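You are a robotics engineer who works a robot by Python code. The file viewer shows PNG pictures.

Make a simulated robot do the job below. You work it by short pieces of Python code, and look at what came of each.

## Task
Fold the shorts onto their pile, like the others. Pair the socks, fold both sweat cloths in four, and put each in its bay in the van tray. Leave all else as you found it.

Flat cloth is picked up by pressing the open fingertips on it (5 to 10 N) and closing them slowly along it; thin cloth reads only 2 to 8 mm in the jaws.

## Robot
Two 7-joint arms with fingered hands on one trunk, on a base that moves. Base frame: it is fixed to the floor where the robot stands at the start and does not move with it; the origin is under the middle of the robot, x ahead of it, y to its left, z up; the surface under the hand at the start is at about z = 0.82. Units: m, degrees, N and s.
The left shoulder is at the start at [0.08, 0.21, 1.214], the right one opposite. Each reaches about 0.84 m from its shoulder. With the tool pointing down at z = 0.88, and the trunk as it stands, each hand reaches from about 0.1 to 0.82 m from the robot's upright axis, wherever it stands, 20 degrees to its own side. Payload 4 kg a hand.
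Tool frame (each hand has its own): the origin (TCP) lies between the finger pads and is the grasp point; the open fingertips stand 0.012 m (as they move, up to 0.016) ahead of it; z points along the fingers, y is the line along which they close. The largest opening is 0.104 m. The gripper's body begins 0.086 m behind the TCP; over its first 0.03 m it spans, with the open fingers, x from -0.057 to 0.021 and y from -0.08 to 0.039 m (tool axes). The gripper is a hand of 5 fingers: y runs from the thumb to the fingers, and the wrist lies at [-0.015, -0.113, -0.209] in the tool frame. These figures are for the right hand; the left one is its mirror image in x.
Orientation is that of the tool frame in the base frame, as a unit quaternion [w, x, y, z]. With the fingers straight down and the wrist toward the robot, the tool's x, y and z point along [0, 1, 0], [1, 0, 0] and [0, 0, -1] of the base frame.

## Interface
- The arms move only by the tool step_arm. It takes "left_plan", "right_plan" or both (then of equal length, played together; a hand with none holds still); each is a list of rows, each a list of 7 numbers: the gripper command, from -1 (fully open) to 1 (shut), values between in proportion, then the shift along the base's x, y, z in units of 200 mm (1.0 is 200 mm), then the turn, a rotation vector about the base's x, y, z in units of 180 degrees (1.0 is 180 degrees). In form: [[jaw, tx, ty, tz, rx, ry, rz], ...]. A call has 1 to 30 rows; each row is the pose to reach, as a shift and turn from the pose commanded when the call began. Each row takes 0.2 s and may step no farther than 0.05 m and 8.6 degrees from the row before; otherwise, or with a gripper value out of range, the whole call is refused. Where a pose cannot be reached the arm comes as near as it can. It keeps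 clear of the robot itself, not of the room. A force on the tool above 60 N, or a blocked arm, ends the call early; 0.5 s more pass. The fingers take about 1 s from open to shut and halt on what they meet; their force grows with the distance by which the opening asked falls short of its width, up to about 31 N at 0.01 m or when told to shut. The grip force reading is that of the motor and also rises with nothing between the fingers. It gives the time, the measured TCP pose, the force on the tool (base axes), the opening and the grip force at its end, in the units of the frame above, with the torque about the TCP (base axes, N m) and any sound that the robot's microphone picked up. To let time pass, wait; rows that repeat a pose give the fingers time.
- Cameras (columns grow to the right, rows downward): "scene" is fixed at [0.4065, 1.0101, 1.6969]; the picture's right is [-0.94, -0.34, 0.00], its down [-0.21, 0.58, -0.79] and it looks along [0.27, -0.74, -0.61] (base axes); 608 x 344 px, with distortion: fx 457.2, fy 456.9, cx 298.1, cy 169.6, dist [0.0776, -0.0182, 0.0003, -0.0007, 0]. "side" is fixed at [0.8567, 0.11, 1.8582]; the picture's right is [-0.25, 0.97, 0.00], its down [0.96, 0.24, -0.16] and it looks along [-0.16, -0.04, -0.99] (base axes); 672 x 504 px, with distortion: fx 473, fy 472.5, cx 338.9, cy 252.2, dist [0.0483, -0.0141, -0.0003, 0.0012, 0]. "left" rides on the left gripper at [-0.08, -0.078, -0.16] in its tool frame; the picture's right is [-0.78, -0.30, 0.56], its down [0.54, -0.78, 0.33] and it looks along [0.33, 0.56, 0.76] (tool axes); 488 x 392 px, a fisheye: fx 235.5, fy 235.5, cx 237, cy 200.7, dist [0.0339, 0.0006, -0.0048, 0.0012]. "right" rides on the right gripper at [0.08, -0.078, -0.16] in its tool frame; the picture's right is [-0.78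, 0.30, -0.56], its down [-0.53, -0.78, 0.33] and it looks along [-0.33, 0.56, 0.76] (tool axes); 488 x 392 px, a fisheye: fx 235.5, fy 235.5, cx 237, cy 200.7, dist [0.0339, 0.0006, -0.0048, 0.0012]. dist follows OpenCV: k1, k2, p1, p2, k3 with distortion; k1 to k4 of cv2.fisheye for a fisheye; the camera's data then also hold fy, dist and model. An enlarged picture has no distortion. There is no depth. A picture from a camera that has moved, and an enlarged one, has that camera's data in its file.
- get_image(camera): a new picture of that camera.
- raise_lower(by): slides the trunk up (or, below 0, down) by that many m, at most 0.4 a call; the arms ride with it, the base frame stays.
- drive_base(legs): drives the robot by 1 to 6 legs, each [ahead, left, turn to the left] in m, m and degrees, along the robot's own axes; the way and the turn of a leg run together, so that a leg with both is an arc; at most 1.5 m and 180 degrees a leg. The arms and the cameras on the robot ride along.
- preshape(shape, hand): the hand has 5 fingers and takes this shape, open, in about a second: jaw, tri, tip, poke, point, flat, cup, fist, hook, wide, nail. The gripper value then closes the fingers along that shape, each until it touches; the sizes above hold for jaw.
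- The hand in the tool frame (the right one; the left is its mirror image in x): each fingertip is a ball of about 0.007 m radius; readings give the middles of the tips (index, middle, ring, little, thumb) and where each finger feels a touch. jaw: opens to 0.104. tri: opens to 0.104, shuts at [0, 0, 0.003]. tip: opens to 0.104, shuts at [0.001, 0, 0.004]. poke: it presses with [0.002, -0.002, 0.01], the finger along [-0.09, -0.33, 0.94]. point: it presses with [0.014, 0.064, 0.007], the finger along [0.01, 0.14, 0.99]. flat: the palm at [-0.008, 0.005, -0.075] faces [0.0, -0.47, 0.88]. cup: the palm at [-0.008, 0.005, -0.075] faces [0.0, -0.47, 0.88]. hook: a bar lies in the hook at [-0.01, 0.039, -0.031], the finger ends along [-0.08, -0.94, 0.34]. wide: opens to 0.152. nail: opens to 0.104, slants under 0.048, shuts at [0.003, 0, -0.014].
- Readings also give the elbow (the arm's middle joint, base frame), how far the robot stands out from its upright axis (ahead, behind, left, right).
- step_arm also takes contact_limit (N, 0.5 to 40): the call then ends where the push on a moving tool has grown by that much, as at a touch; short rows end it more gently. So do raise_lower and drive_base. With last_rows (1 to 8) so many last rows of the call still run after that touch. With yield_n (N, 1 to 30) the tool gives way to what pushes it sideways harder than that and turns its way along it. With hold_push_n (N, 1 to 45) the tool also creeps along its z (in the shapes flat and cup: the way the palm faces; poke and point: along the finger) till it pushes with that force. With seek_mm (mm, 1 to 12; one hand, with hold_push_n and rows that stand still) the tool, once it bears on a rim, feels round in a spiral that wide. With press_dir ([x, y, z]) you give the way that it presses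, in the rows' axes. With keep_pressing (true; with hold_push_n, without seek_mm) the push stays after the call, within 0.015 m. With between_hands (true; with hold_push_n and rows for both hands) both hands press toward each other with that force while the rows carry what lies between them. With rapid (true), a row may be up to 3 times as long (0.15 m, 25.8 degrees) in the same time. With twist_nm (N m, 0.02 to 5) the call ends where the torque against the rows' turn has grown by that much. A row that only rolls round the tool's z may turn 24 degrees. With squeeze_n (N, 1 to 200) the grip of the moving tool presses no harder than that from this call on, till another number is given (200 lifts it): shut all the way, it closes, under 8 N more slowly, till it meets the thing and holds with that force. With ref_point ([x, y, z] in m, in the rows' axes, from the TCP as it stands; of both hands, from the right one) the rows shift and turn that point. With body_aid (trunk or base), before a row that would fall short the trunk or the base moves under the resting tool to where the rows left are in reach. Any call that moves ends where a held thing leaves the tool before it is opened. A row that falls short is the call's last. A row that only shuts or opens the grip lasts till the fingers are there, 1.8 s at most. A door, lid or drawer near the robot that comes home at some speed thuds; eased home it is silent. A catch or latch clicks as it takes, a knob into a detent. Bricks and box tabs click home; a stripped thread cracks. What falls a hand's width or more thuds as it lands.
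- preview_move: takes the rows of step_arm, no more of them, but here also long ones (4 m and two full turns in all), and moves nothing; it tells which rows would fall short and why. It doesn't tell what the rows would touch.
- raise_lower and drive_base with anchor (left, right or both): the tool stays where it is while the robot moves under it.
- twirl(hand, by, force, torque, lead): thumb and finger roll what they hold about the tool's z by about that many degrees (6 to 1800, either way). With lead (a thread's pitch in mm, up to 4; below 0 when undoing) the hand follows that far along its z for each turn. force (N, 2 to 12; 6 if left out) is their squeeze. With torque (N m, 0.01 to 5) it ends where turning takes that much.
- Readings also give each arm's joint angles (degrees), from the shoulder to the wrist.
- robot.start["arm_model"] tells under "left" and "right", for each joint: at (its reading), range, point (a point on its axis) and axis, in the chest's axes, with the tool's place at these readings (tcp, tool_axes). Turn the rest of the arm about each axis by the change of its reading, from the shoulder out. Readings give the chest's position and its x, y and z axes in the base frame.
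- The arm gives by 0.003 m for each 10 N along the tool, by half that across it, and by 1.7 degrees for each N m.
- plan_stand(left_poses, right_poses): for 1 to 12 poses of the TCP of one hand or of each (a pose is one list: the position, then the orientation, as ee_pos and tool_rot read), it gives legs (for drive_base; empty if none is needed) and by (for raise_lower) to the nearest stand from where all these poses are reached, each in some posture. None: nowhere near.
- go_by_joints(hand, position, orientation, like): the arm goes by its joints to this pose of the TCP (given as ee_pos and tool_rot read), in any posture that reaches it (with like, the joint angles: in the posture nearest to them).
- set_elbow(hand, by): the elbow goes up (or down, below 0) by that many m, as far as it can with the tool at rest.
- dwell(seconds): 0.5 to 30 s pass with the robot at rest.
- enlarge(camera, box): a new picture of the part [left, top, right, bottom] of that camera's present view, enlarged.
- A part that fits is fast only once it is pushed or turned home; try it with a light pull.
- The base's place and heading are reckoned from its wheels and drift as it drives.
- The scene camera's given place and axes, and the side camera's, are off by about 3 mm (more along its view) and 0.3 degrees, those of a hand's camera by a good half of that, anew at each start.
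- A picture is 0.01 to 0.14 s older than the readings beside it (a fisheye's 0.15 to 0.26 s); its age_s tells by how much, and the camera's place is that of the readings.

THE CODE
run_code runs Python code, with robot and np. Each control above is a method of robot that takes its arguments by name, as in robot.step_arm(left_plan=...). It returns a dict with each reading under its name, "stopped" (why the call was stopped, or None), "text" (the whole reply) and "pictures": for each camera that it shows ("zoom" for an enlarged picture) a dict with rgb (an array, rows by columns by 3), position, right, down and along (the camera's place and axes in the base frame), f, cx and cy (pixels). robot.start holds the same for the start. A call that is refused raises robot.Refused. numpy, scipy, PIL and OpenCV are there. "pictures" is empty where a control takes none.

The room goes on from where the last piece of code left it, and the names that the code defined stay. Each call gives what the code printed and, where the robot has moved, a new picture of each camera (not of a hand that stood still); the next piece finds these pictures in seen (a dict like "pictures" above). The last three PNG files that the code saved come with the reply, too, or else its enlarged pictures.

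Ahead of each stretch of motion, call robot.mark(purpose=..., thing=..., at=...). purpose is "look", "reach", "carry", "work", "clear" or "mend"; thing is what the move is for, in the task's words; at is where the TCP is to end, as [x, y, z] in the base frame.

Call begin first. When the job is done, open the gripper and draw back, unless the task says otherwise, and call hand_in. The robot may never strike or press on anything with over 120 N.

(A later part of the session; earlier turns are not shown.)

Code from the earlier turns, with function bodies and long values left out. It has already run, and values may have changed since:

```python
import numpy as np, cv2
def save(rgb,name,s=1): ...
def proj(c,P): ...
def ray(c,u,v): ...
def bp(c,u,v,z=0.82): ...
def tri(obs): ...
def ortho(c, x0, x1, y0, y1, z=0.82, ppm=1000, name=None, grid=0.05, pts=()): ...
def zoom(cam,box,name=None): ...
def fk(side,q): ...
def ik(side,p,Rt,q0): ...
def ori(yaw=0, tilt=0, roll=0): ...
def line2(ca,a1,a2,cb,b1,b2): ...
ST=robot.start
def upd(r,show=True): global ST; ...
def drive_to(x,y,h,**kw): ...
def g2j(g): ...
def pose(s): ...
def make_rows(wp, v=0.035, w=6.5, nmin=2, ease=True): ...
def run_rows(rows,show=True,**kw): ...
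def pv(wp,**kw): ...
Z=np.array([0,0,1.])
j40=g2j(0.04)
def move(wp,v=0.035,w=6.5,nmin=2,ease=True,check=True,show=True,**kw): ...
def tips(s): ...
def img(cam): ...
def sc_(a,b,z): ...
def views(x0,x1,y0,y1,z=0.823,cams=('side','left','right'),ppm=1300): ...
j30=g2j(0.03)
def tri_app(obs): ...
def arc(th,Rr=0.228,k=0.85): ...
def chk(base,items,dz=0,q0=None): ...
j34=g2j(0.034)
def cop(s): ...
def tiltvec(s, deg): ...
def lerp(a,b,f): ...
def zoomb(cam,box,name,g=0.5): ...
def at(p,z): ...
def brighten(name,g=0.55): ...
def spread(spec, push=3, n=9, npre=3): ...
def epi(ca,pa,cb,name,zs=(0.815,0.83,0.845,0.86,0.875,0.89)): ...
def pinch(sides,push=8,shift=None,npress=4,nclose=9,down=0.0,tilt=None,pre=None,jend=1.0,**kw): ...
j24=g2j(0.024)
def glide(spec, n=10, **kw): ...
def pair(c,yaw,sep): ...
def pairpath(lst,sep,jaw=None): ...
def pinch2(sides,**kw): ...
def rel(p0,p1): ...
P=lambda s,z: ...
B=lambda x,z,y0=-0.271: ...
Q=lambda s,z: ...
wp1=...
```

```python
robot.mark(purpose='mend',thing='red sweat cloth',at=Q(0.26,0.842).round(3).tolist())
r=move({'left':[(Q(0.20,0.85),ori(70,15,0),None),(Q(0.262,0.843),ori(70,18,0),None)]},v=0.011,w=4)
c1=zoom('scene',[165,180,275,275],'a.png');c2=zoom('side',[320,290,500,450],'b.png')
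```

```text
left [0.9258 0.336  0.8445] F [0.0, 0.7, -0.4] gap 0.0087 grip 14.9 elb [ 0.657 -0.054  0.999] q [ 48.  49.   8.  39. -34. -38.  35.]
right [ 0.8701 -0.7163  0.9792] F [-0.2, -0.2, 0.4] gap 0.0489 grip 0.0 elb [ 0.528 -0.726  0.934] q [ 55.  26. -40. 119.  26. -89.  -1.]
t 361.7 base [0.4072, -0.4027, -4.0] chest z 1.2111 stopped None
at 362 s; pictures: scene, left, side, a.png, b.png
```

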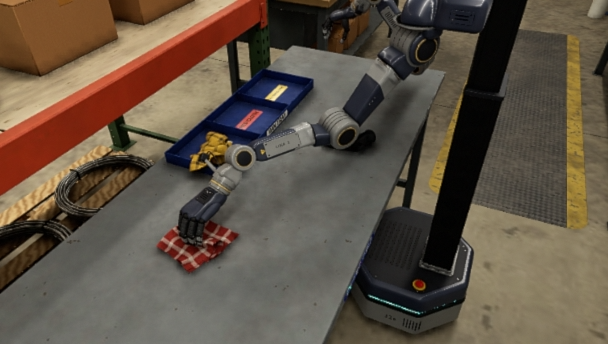

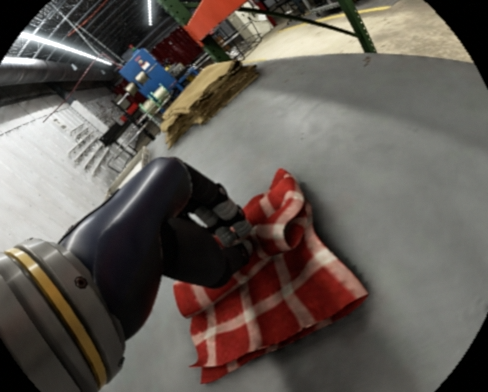

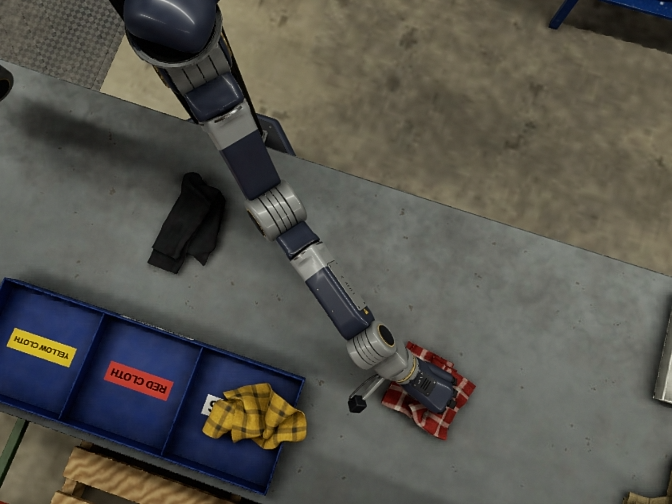

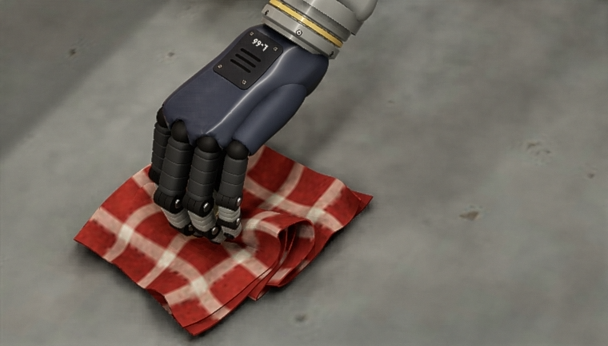

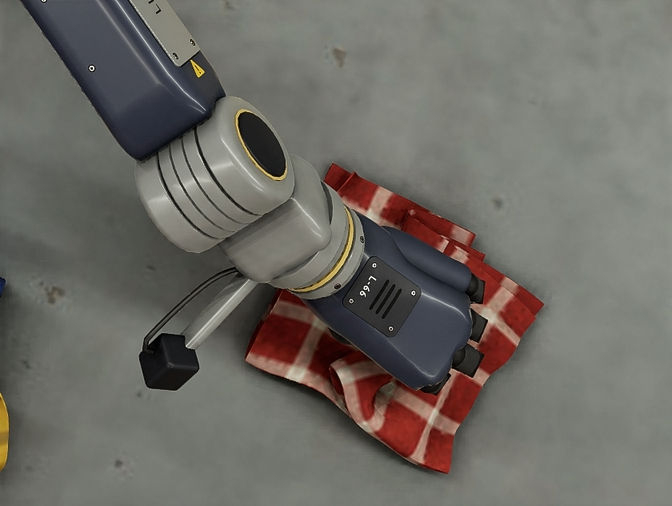

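```python
robot.mark(purpose='mend',thing='red sweat cloth',at=[0.925,0.335,0.92])
p0=pose('left')[0]
r=move({'left':[(p0+[0,0,0.002],ori(70,17),j24),(p0+[0,0,0.025],ori(70,16),j40),(p0+[-0.002,-0.004,0.07],ori(55,15),j30)]},v=0.016,w=5)
r=drive_to(0.44,0.03,-4.0,anchor='left')
print(r['stopped'],ST['robot x, y, heading'],pose('left')[0],pose('right')[0])
views(0.76,1.10,0.12,0.52,0.824,['side','left'],2300)
```

```text
left [0.9248 0.3315 0.9128] F [-0.4, -0.6, -0.5] gap 0.03 grip 0.0 elb [ 0.654 -0.035  1.009] q [ 52.  52.  10.  50.  -7. -49.  -0.]
right [ 0.8702 -0.716   0.9793] F [0.3, -0.3, -0.2] gap 0.0489 grip 0.0 elb [ 0.528 -0.726  0.934] q [ 55.  26. -40. 119.  26. -89.  -1.]
t 363.4 base [0.4072, -0.4027, -4.0] chest z 1.211 stopped None
left [0.9202 0.3359 0.9131] F [0.1, -0.8, 0.3] gap 0.0299 grip 0.1 elb [0.571 0.242 0.914] q [  6.  11.  -9. 110. -42. -91.  49.]
right [ 0.8995 -0.2775  0.98  ] F [0.1, -0.1, 0.5] gap 0.0489 grip 0.1 elb [ 0.553 -0.29   0.935] q [ 55.  26. -40. 118.  26. -89.  -1.]
t 372.6 base [0.436, 0.0316, -3.8] chest z 1.2114 stopped None
None [0.436, 0.0316, -3.8] [0.9202 0.3359 0.9131] [ 0.8995 -0.2775  0.98  ]
at 373 s; pictures: scene, right, left, side, o1.png, o2.png
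```

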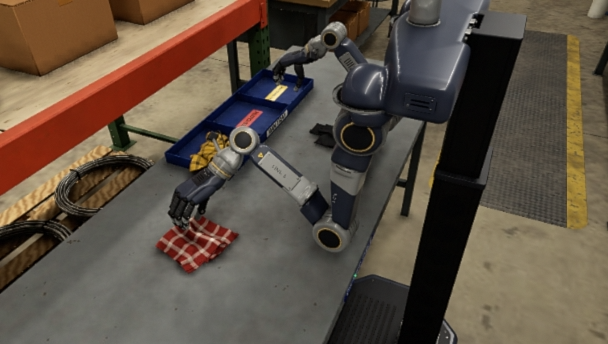

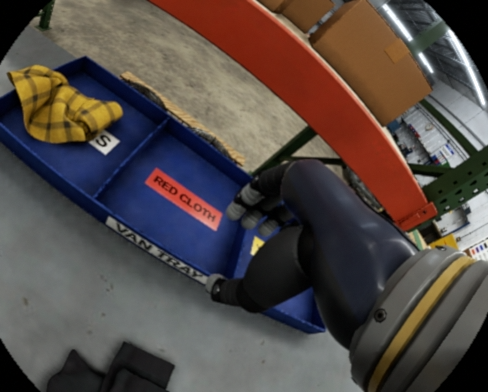

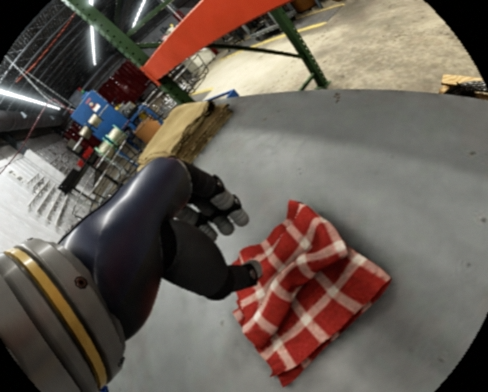

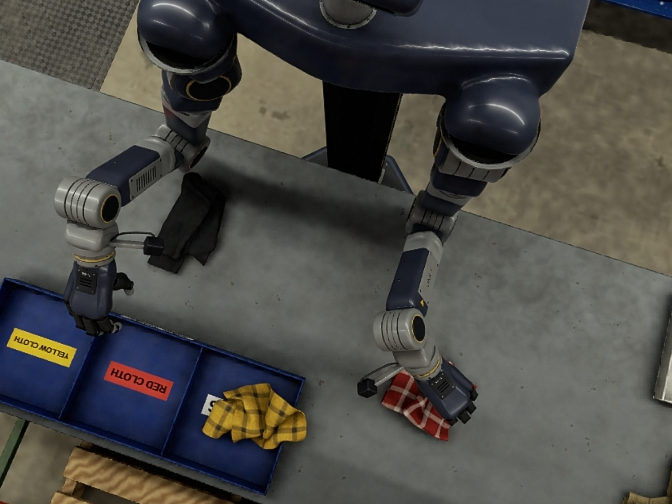

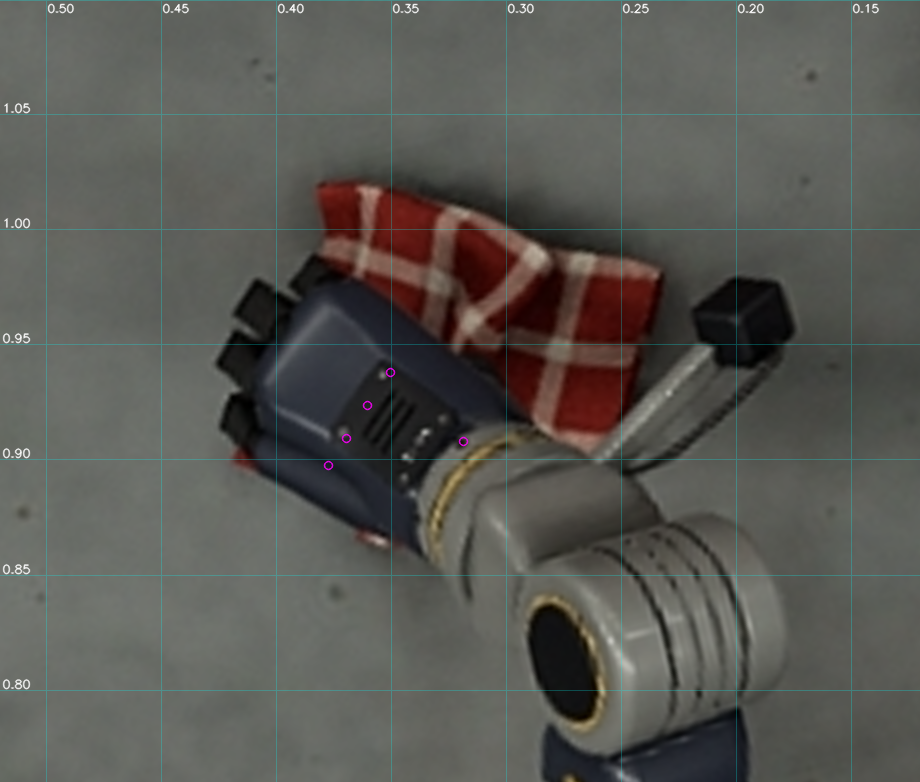

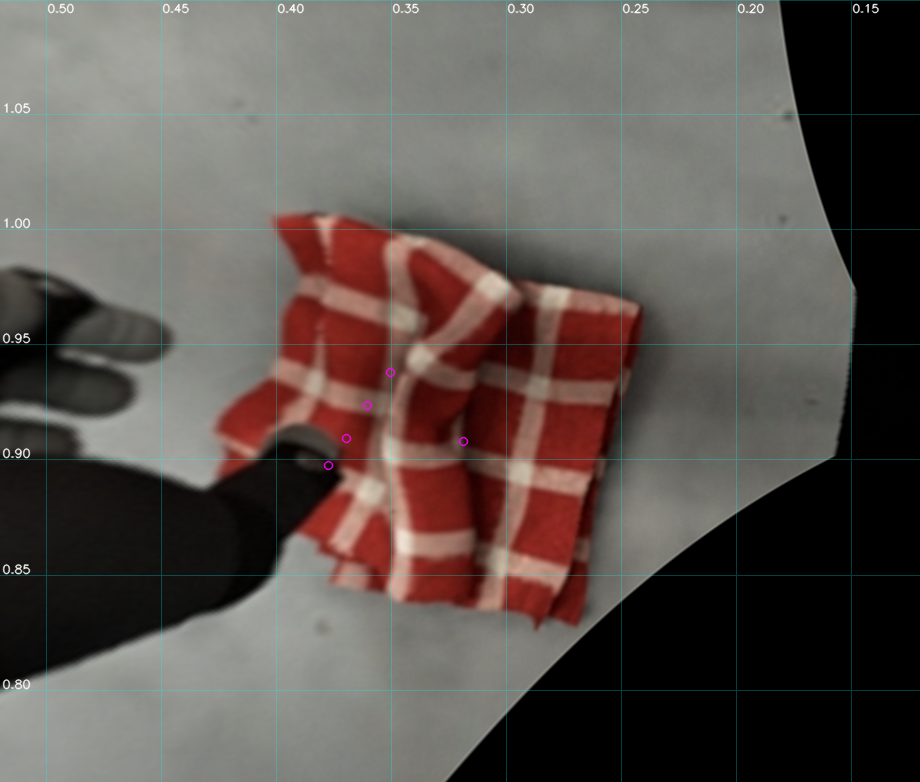

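```python
j12=g2j(0.012)
robot.mark(purpose='mend',thing='red sweat cloth',at=[0.893,0.274,0.84])
wp={'left':[([0.93,0.37,0.925],ori(15,10),j40),([0.942,0.392,0.90],ori(-30,3),j40),([0.945,0.394,0.86],ori(-40,0),j40),([0.945,0.394,0.842],ori(-40,0),j40)],
    'right':[([0.885,-0.08,0.975],ori(25,8),j30),([0.875,0.16,0.94],ori(60,2),j12),([0.89,0.265,0.87],ori(72,-4),j12),([0.893,0.274,0.842],ori(72,-5),j12)]}
r=move(wp,v=0.035,w=7)
print(tips('left'),tips('right'))
views(0.76,1.10,0.12,0.52,0.824,['right','left'],2300)
```

```text
left [0.9439 0.3955 0.8434] F [0.4, 0.2, -0.5] gap 0.0378 grip 0.0 elb [0.639 0.315 0.942] q [ 38.  30.   2.  78.  35. -96. -68.]
right [0.8934 0.2736 0.8425] F [-0.2, -0.3, -0.9] gap 0.0128 grip 0.1 elb [ 0.74  -0.09   1.045] q [-29.  59. -52.  46.  50. -59. -15.]
t 377.5 base [0.436, 0.0315, -3.8] chest z 1.2105 stopped None
[[0.96093868 0.37360063 0.83938367]
 [0.97174088 0.38672333 0.83869301]
 [0.98255213 0.39987106 0.84270227]
 [0.99336723 0.41007974 0.8550273 ]
 [0.92250902 0.41356068 0.84084504]] [[0.89203333 0.28770909 0.83697952]
 [0.90711027 0.28265876 0.83707899]
 [0.9237256  0.27651704 0.84123952]
 [0.93920023 0.27650048 0.85296452]
 [0.88830135 0.26000915 0.84072726]]
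at 378 s; pictures: scene, right, left, side, o1.png, o2.png
```

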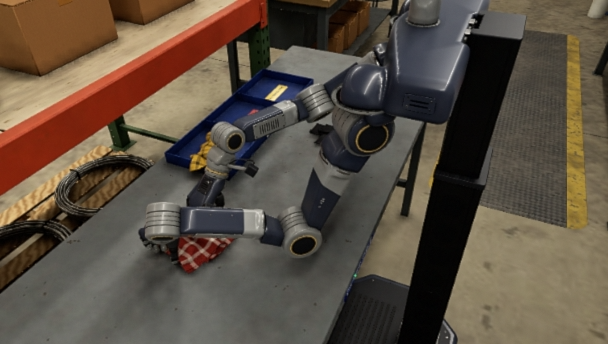

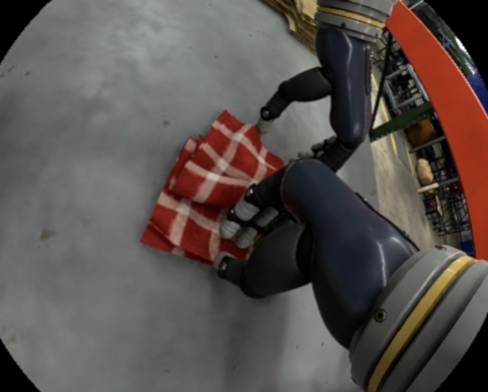

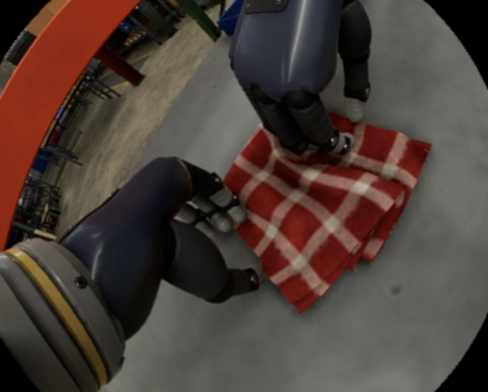

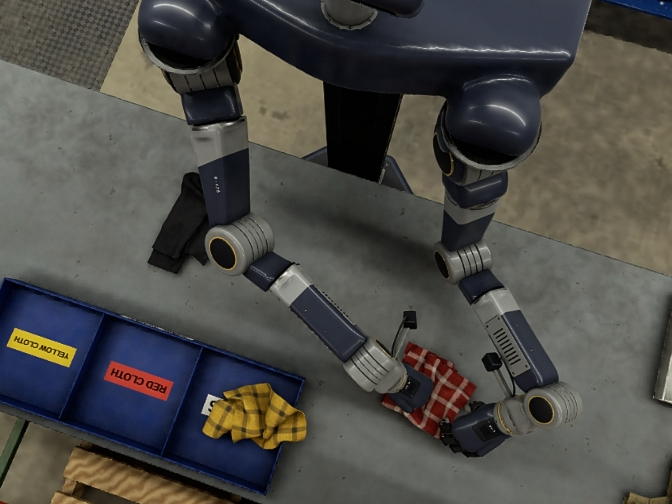

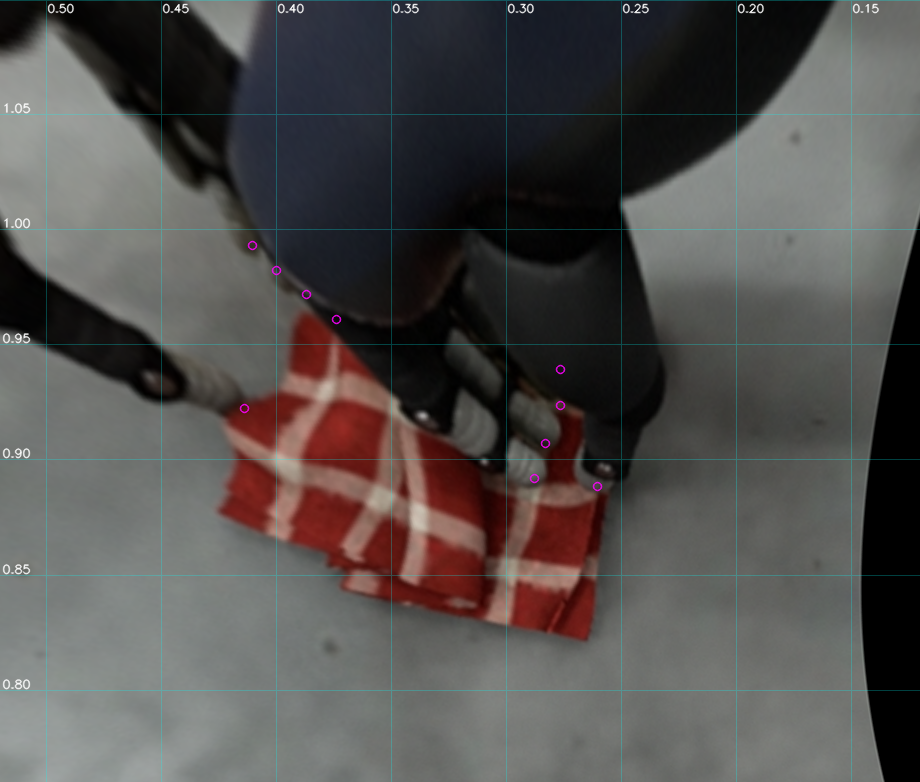

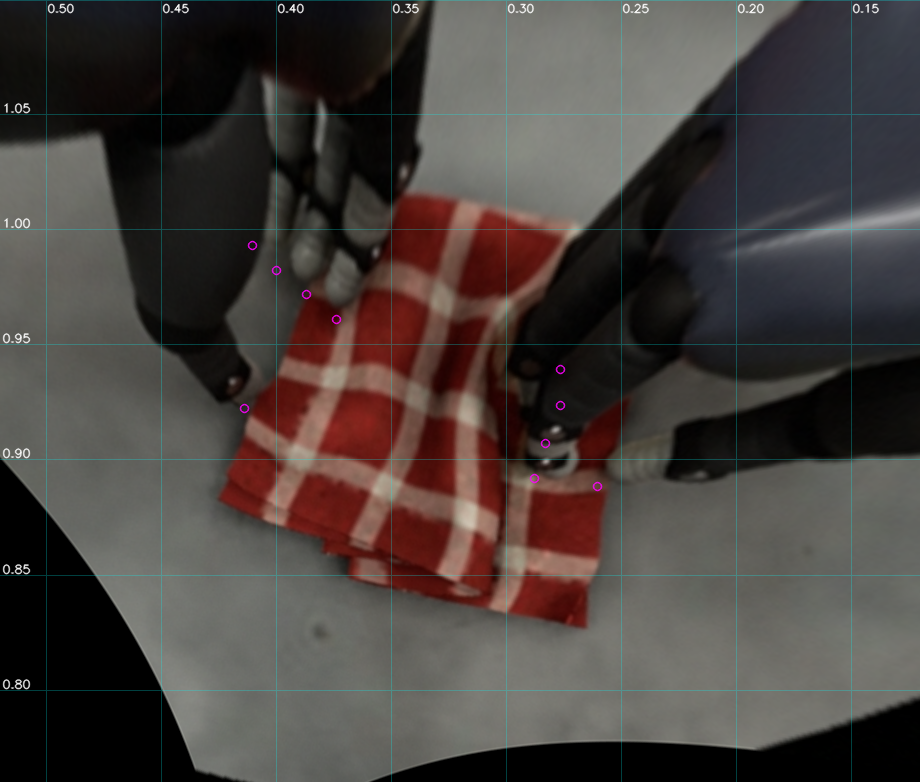

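```python
d=np.array([np.cos(np.radians(75)),np.sin(np.radians(75)),0])
robot.mark(purpose='mend',thing='red sweat cloth',at=[0.862,0.158,0.833])
L=[];R=[]
pre=np.array([-0.003,-0.012,0])
for i in range(6):
    f=min(1,(i+1)/2);g=min(1,(i+1)/4)
    L.append([j40,*((pre*f-Z*0.007*g)/0.2),0,0,0]);R.append([j12,*((-Z*0.006*g)/0.2),0,0,0])
n=12
for i in range(n):
    f=0.5-0.5*np.cos(np.pi*(i+1)/n)
    L.append(list(L[-1]));R.append([j12,*((-d*0.118*f-Z*0.006)/0.2),0,0,0])
fl=lambda l:[[float(x) for x in q] for q in l]
r=run_rows({'left_plan':fl(L),'right_plan':fl(R)},hold_push_n=4)
print(tips('left'),tips('right'))
views(0.76,1.10,0.08,0.48,0.824,['side','right','left'],2300)
```

```text
left [0.9434 0.3841 0.8326] F [-0.4, 0.2, 3.0] gap 0.0396 grip 0.1 elb [0.635 0.303 0.936] q [ 37.  28.   2.  79.  35. -95. -68.]
right [0.8641 0.1592 0.8335] F [0.6, -1.5, 4.2] gap 0.0116 grip 0.0 elb [ 0.697 -0.187  0.982] q [ -6.  42. -56.  76.  43. -69. -16.]
t 381.6 base [0.436, 0.0315, -3.8] chest z 1.2108 stopped None
[[0.96050295 0.36221725 0.82877062]
 [0.97128531 0.37535717 0.82809747]
 [0.98204768 0.38853965 0.83212409]
 [0.99276796 0.39881411 0.84447727]
 [0.92199235 0.40211158 0.82984579]] [[0.86175235 0.17139832 0.82925507]
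 [0.8774886  0.16676095 0.82974003]
 [0.89468587 0.1617769  0.83282599]
 [0.9083801  0.1606156  0.84472134]
 [0.86048783 0.14772813 0.8325159 ]]
at 382 s; pictures: scene, right, left, side, o1.png, o2.png, o3.png
```

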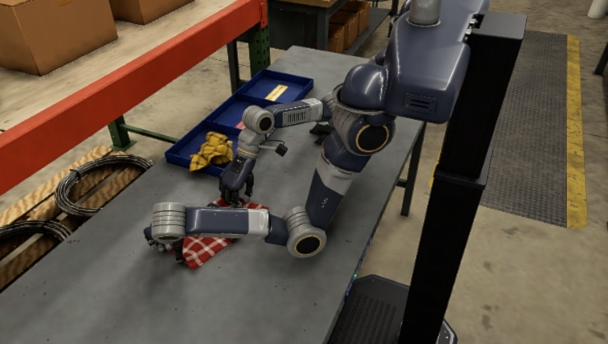

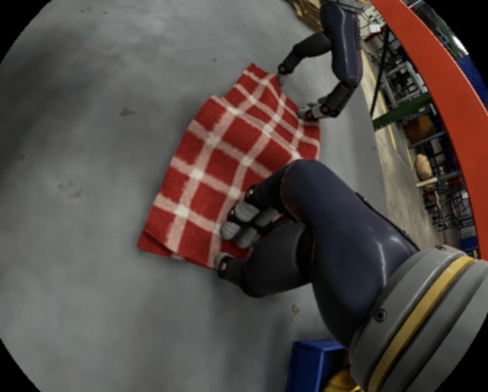

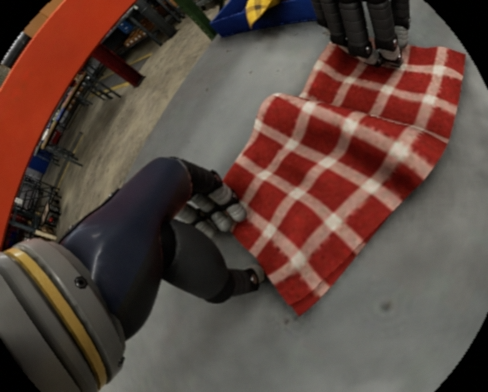

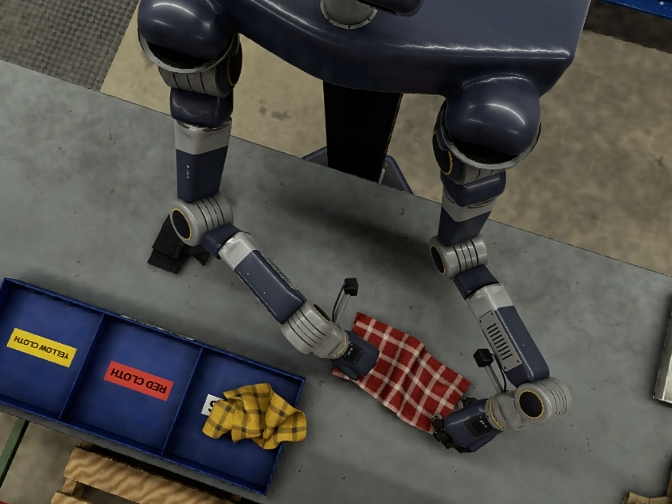

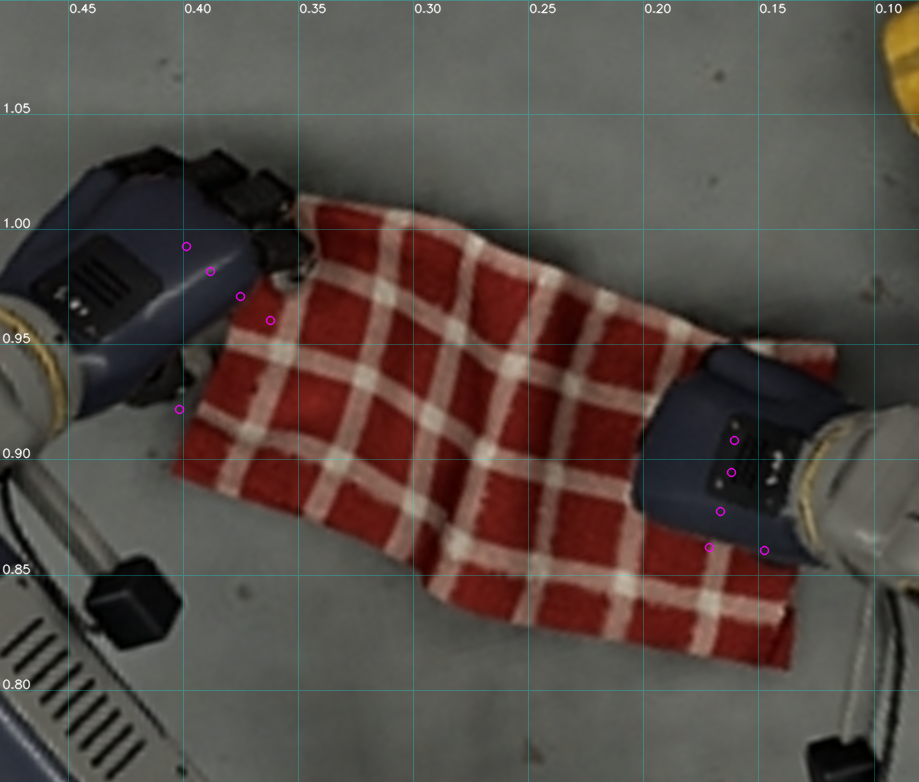

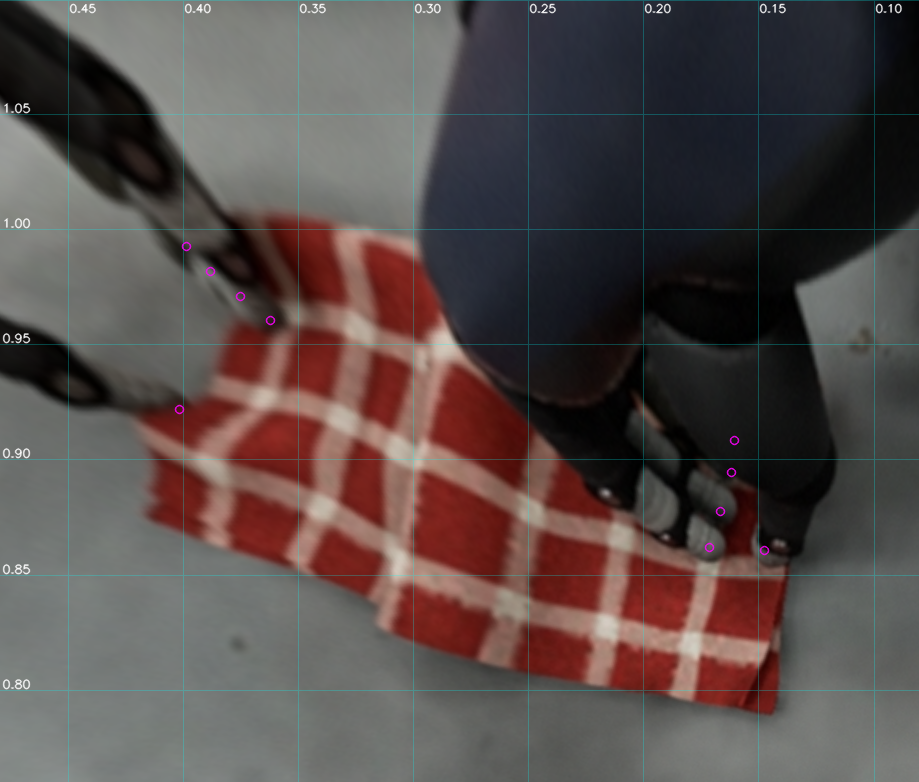

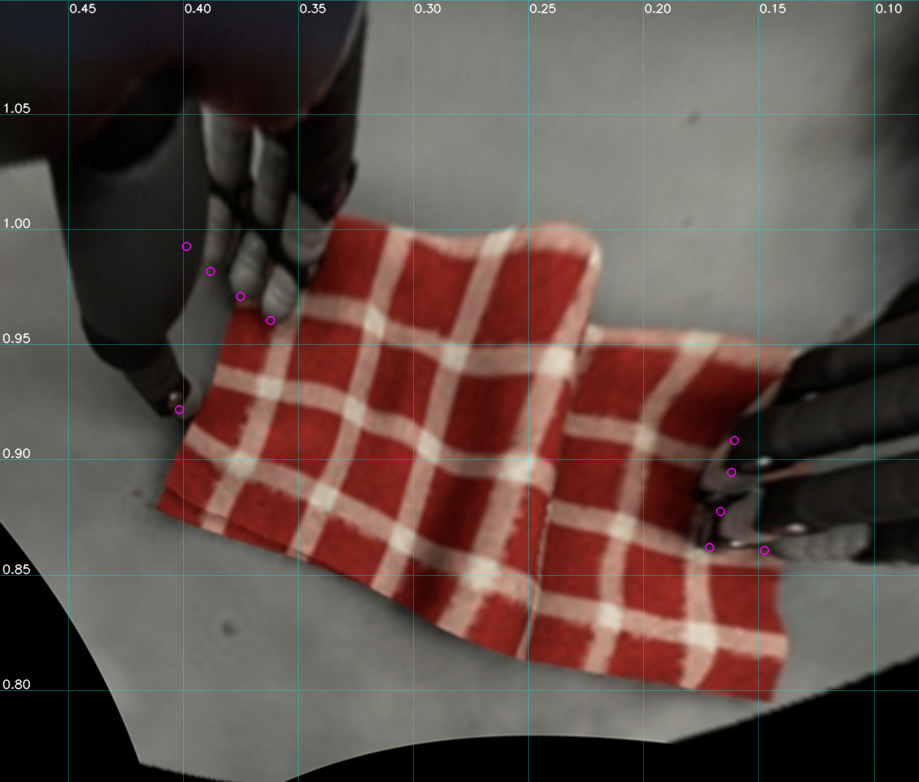

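```python
robot.mark(purpose='reach',thing='red sweat cloth',at=[0.891,0.275,0.86])
j46=g2j(0.046)
wp={'left':[([0.944,0.386,0.86],ori(-40,0),j40),([0.94,0.41,0.92],ori(-28,5),j40),([0.93,0.44,0.96],ori(-18,8),j40),([0.925,0.45,0.975],ori(-15,10),j40)],
    'right':[([0.865,0.163,0.855],ori(72,-3),j24),([0.877,0.215,0.885],ori(72,0),j46),([0.889,0.268,0.878],ori(72,1),j46),([0.891,0.275,0.856],ori(72,1),j46)]}
r=move(wp,v=0.02,w=6)
print(tips('right'))
views(0.78,1.02,0.12,0.42,0.835,['side','right'],3000)
```

```text
left [0.923  0.4479 0.9749] F [-0.5, 0.5, 0.2] gap 0.0392 grip 0.1 elb [0.652 0.332 0.953] q [  42.   34.   10.   97.   35. -103.  -46.]
right [0.8895 0.2757 0.855 ] F [0.3, -0.4, -0.2] gap 0.0449 grip 0.0 elb [ 0.727 -0.104  1.025] q [-26.  54. -49.  53.  47. -58. -14.]
t 384.8 base [0.436, 0.0315, -3.8] chest z 1.2109 stopped None
[[0.89382557 0.30579261 0.85142593]
 [0.90928972 0.30096993 0.85076113]
 [0.92528156 0.29736093 0.85621422]
 [0.93900068 0.29283007 0.86765436]
 [0.88020937 0.24595404 0.8518772 ]]
at 385 s; pictures: scene, right, left, side, o1.png, o2.png
```

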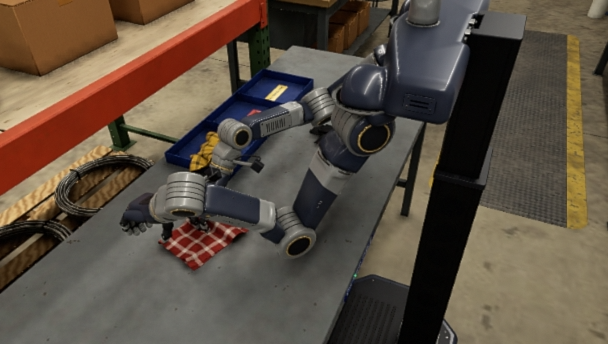

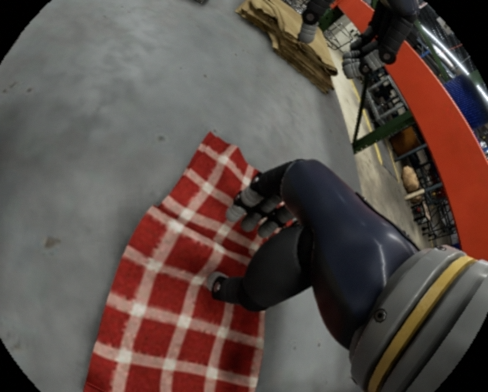

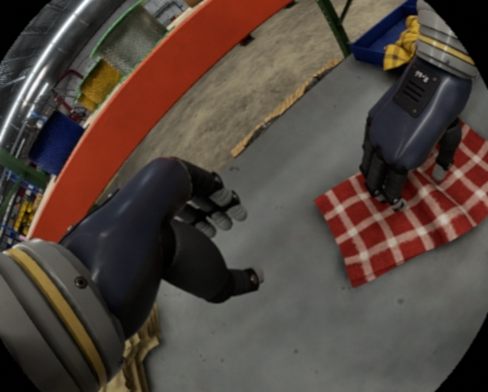

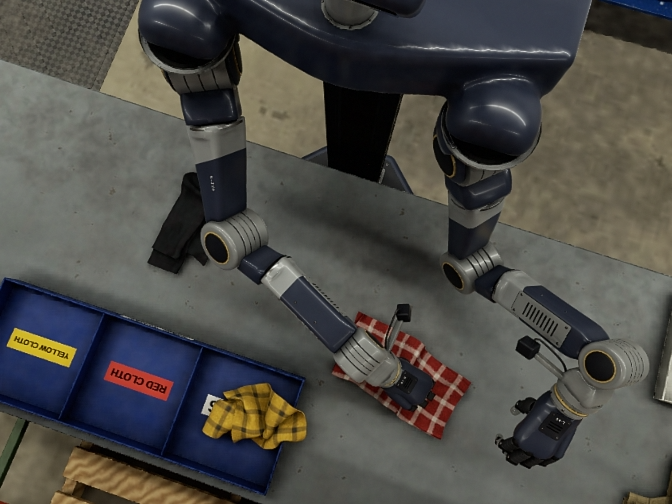

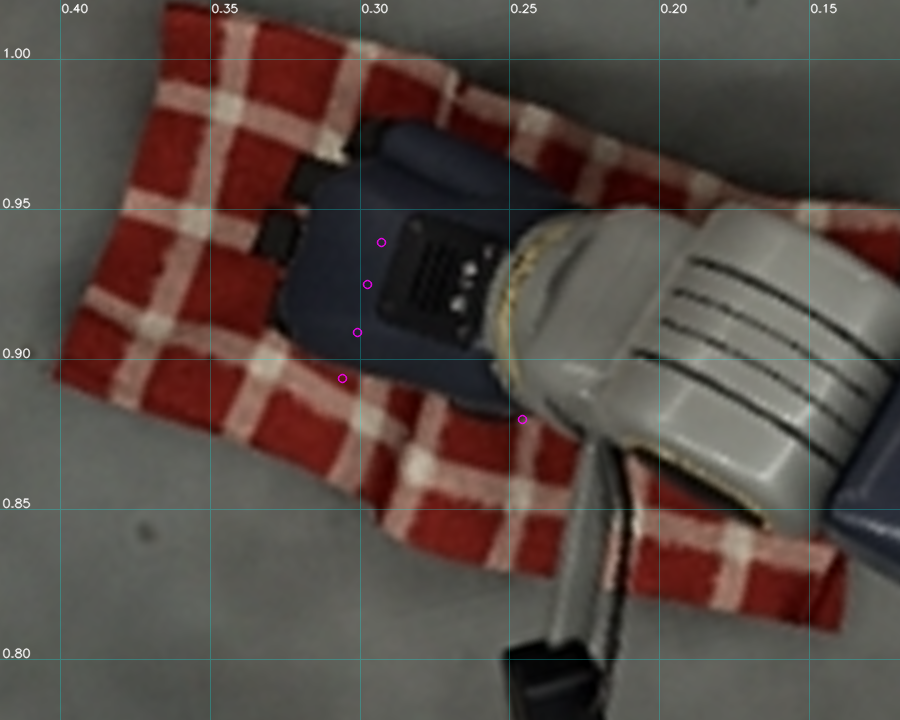

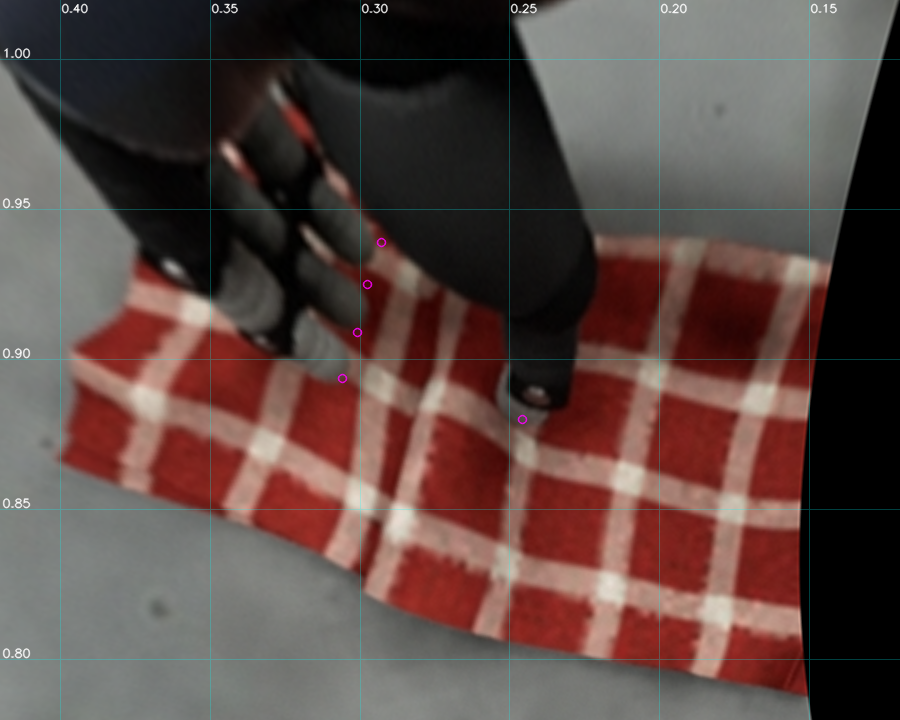

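```python
robot.mark(purpose='work',thing='red sweat cloth',at=[0.89,0.277,0.832])
r=move({'right':[([0.8905,0.277,0.843],ori(72,1),j34)]},v=0.006,nmin=3)
r=pinch(['right'],push=9,down=0.005,npress=4,nclose=6,jend=float(g2j(0.013)),squeeze_n=15)
print(tips('right'),r['right_moment'])
views(0.78,1.02,0.12,0.42,0.826,['side','left'],3000)
zoom('right',[130,150,290,330],'b.png')
```

```text
left [0.9232 0.4477 0.9746] F [-0.6, -0.2, 0.0] gap 0.0392 grip 0.0 elb [0.652 0.332 0.953] q [  42.   34.   10.   97.   35. -103.  -46.]
right [0.8909 0.2767 0.8431] F [-0.9, -0.2, -0.7] gap 0.0323 grip 0.1 elb [ 0.725 -0.103  1.023] q [-27.  54. -49.  52.  46. -56. -15.]
t 386.1 base [0.436, 0.0315, -3.8] chest z 1.2109 stopped None
left [0.9228 0.4474 0.975 ] F [-0.2, 0.5, 0.2] gap 0.0392 grip 0.2 elb [0.652 0.332 0.953] q [  42.   34.   10.   97.   35. -103.  -46.]
right [0.893  0.2797 0.8312] F [0.6, 0.8, 8.8] gap 0.0133 grip 7.2 elb [ 0.724 -0.101  1.021] q [-28.  53. -49.  50.  47. -53. -17.]
t 390.2 base [0.436, 0.0315, -3.8] chest z 1.2121 stopped None
[[0.8908659  0.29301198 0.82838985]
 [0.90779427 0.2888017  0.82902542]
 [0.92338575 0.28151252 0.83116868]
 [0.93688231 0.27797486 0.84397719]
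 [0.89051996 0.27503775 0.83125298]] [0.05, -0.04, 0.01]
at 390 s; pictures: scene, right, side, o1.png, o2.png, b.png
```

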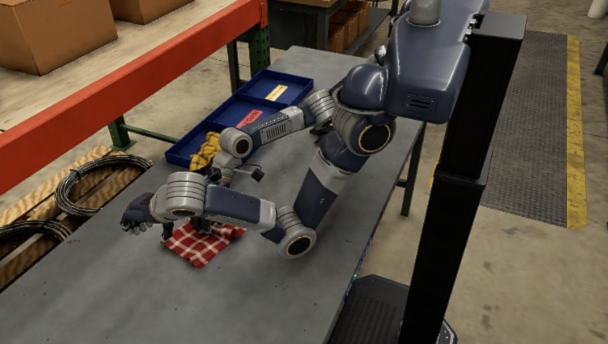

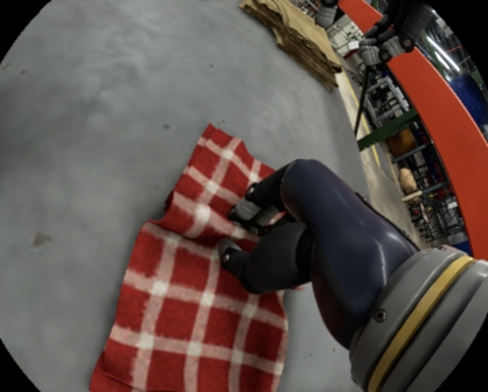

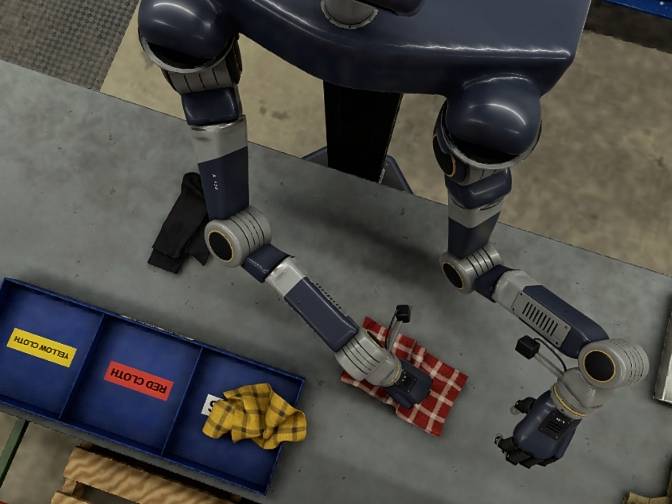

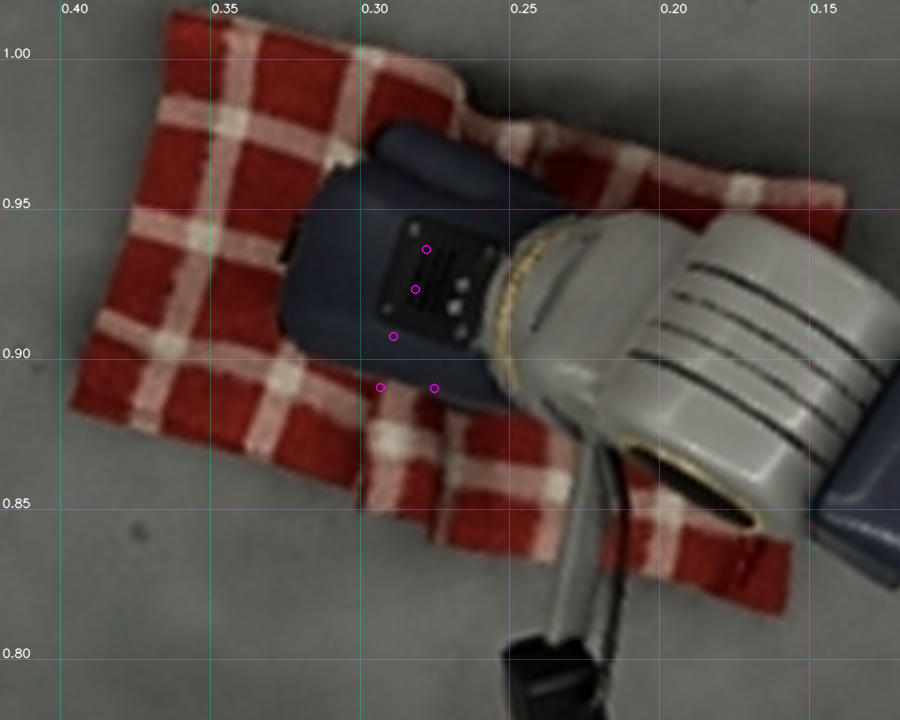

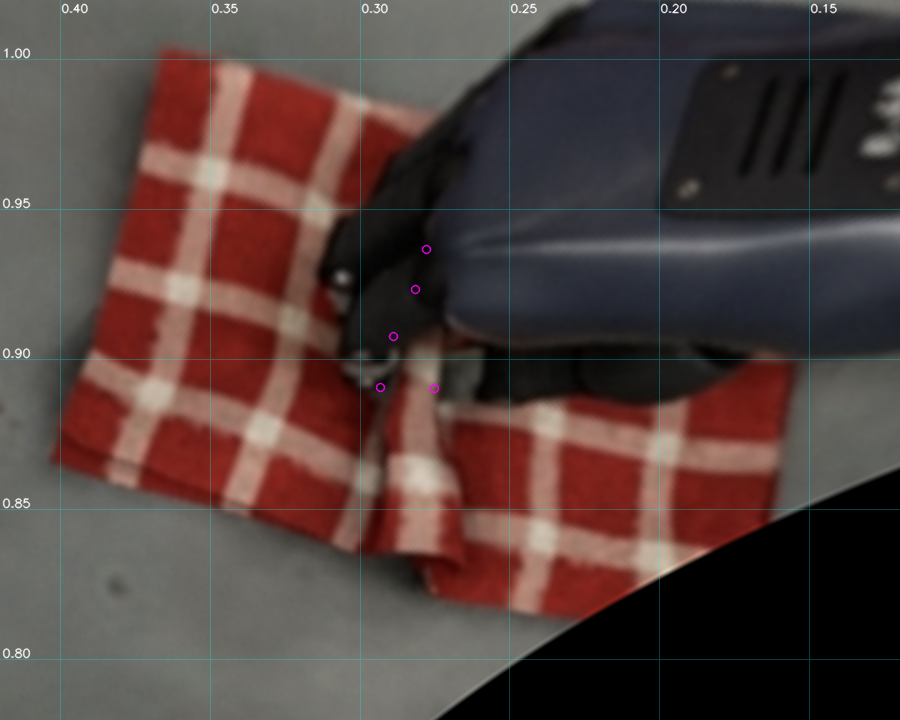

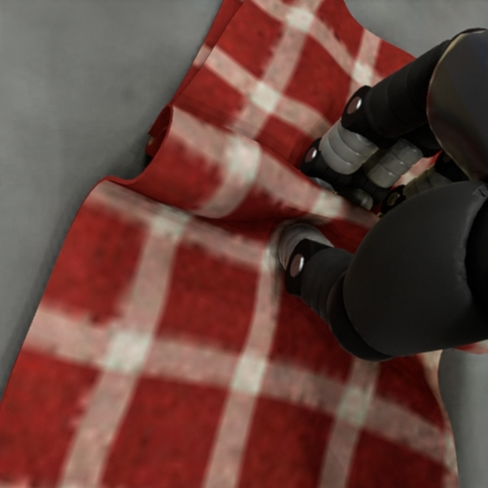

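```python
l=[[0.88,0,0,0,0,0,0],[1.0,0,0,0,0,0,0],[1.0,0,0,0,0,0,0]]
r=run_rows({'right_plan':l},hold_push_n=9,squeeze_n=15)
print(tips('right'))
robot.mark(purpose='carry',thing='red sweat cloth',at=[1.075,-0.262,1.0])
if not r['stopped']:
    r=move({'right':[([0.892,0.278,0.87],ori(72,1),None),([0.888,0.255,0.96],ori(70,5),None),([0.885,0.12,1.02],ori(50,14),None),([0.94,-0.13,1.025],ori(15,18),None),([1.04,-0.25,1.015],ori(-2,18),None),([1.075,-0.26,0.995],ori(-4.3,18),None)]},v=0.032)
c1=zoom('scene',[195,35,315,140],'a.png');c2=zoom('side',[30,290,230,460],'b.png')
views(0.88,1.26,-0.62,0.12,0.851,['right'],1400)
```

```text
left [0.9228 0.4476 0.9749] F [-0.4, 0.9, -0.6] gap 0.0392 grip 0.0 elb [0.652 0.332 0.953] q [  42.   34.   10.   97.   35. -103.  -46.]
right [0.8927 0.2794 0.8313] F [-0.4, 1.3, 8.6] gap 0.0111 grip 14.7 elb [ 0.722 -0.103  1.018] q [-27.  53. -49.  50.  47. -53. -17.]
t 391.2 base [0.436, 0.0315, -3.8] chest z 1.2121 stopped None
[[0.88905234 0.29227131 0.82838213]
 [0.90677173 0.28790512 0.82902202]
 [0.92168605 0.27857851 0.83259375]
 [0.9354156  0.27635179 0.84393709]
 [0.89021999 0.27473763 0.83134299]]
left [0.9236 0.4473 0.9747] F [0.8, -0.2, 0.2] gap 0.0392 grip 0.0 elb [0.652 0.332 0.953] q [  42.   34.   10.   97.   36. -103.  -46.]
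right [ 1.0727 -0.2615  0.9895] F [0.1, -0.3, -0.8] gap 0.0096 grip 14.2 elb [ 0.658 -0.29   0.979] q [ 28.  43. -29.  87.  17. -69.   7.]
t 397.2 base [0.436, 0.0315, -3.8] chest z 1.2115 stopped None
at 398 s; pictures: scene, right, side, a.png, b.png, o1.png
```

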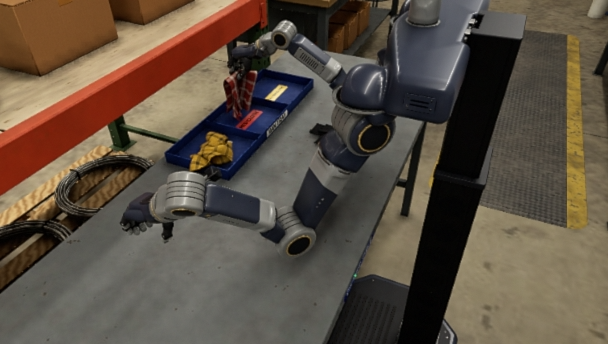

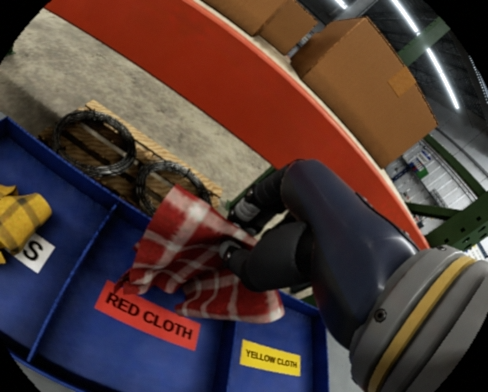

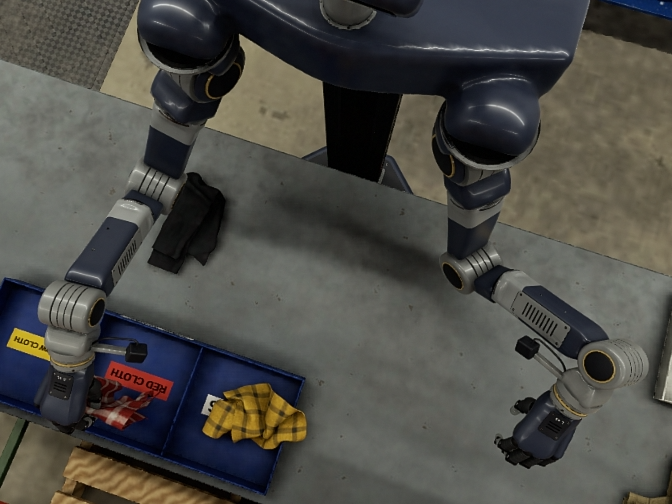

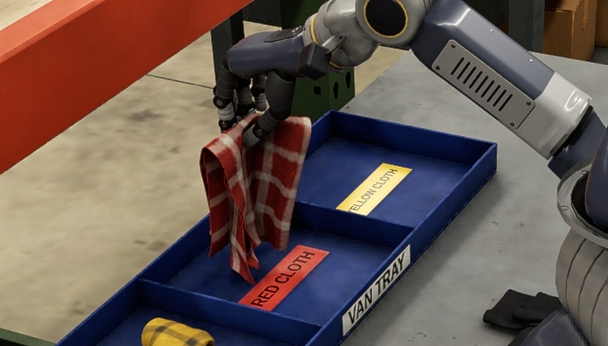

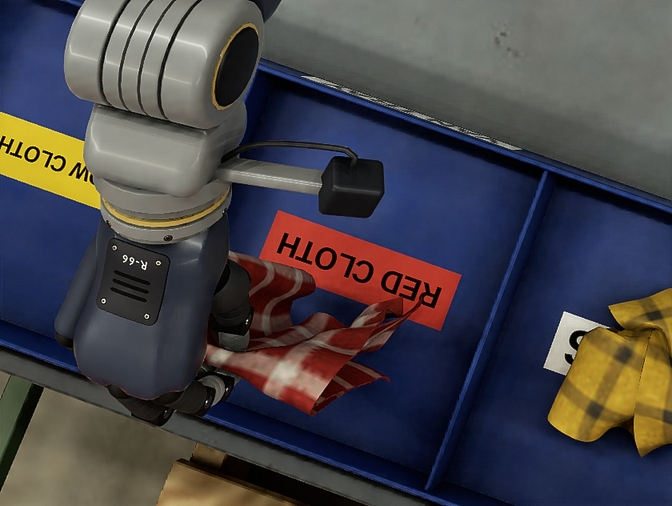

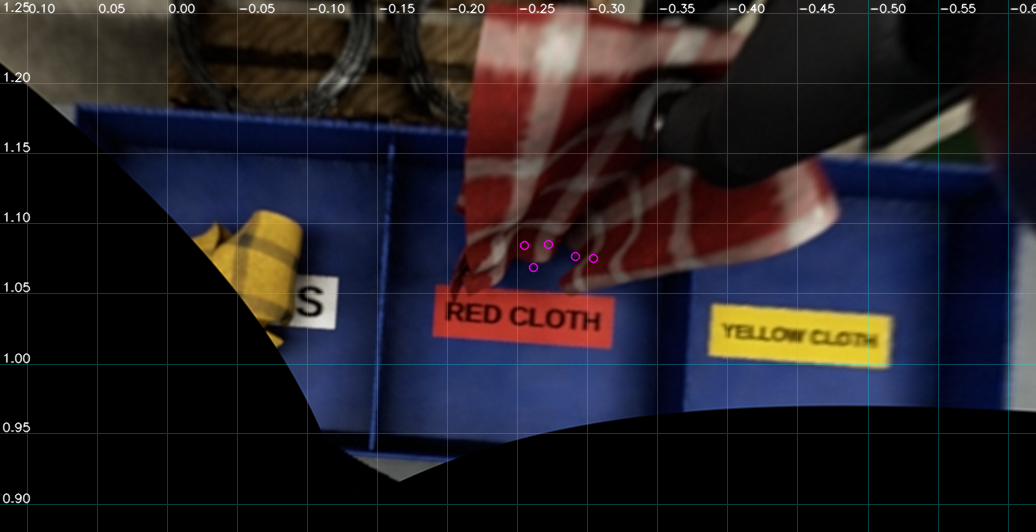

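```python
B=lambda x,z,y0=-0.255:[x,y0-0.075*(x-1.044),z]
robot.mark(purpose='carry',thing='red sweat cloth',at=B(1.012,0.856))
r=move({'right':[(B(1.103,0.978),ori(-4.3,20),None),(B(1.115,0.958),ori(-4.3,24),None),(B(1.085,0.93),ori(-4.3,28),None),(B(1.045,0.893),ori(-4.3,30),None),(B(1.012,0.862),ori(-4.3,28),None)]},v=0.012,w=4)
c1=zoom('scene',[212,80,292,140],'a.png');c2=zoomb('side',[70,320,210,450],'b.png');c3=zoomb('right',[90,130,330,370],'c.png')
```

```text
left [0.9235 0.4475 0.9746] F [0.5, 0.1, 0.6] gap 0.0392 grip 0.1 elb [0.655 0.333 0.954] q [  42.   34.   10.   97.   35. -103.  -46.]
right [ 1.014  -0.2525  0.8621] F [0.3, -1.1, 1.4] gap 0.0095 grip 14.9 elb [ 0.524 -0.214  0.91 ] q [ 38.  10. -33.  93.  11. -36.  -6.]
t 401.5 base [0.436, 0.0315, -3.8] chest z 1.2114 stopped None
at 402 s; pictures: scene, right, side, a.png, b.png, c.png
```

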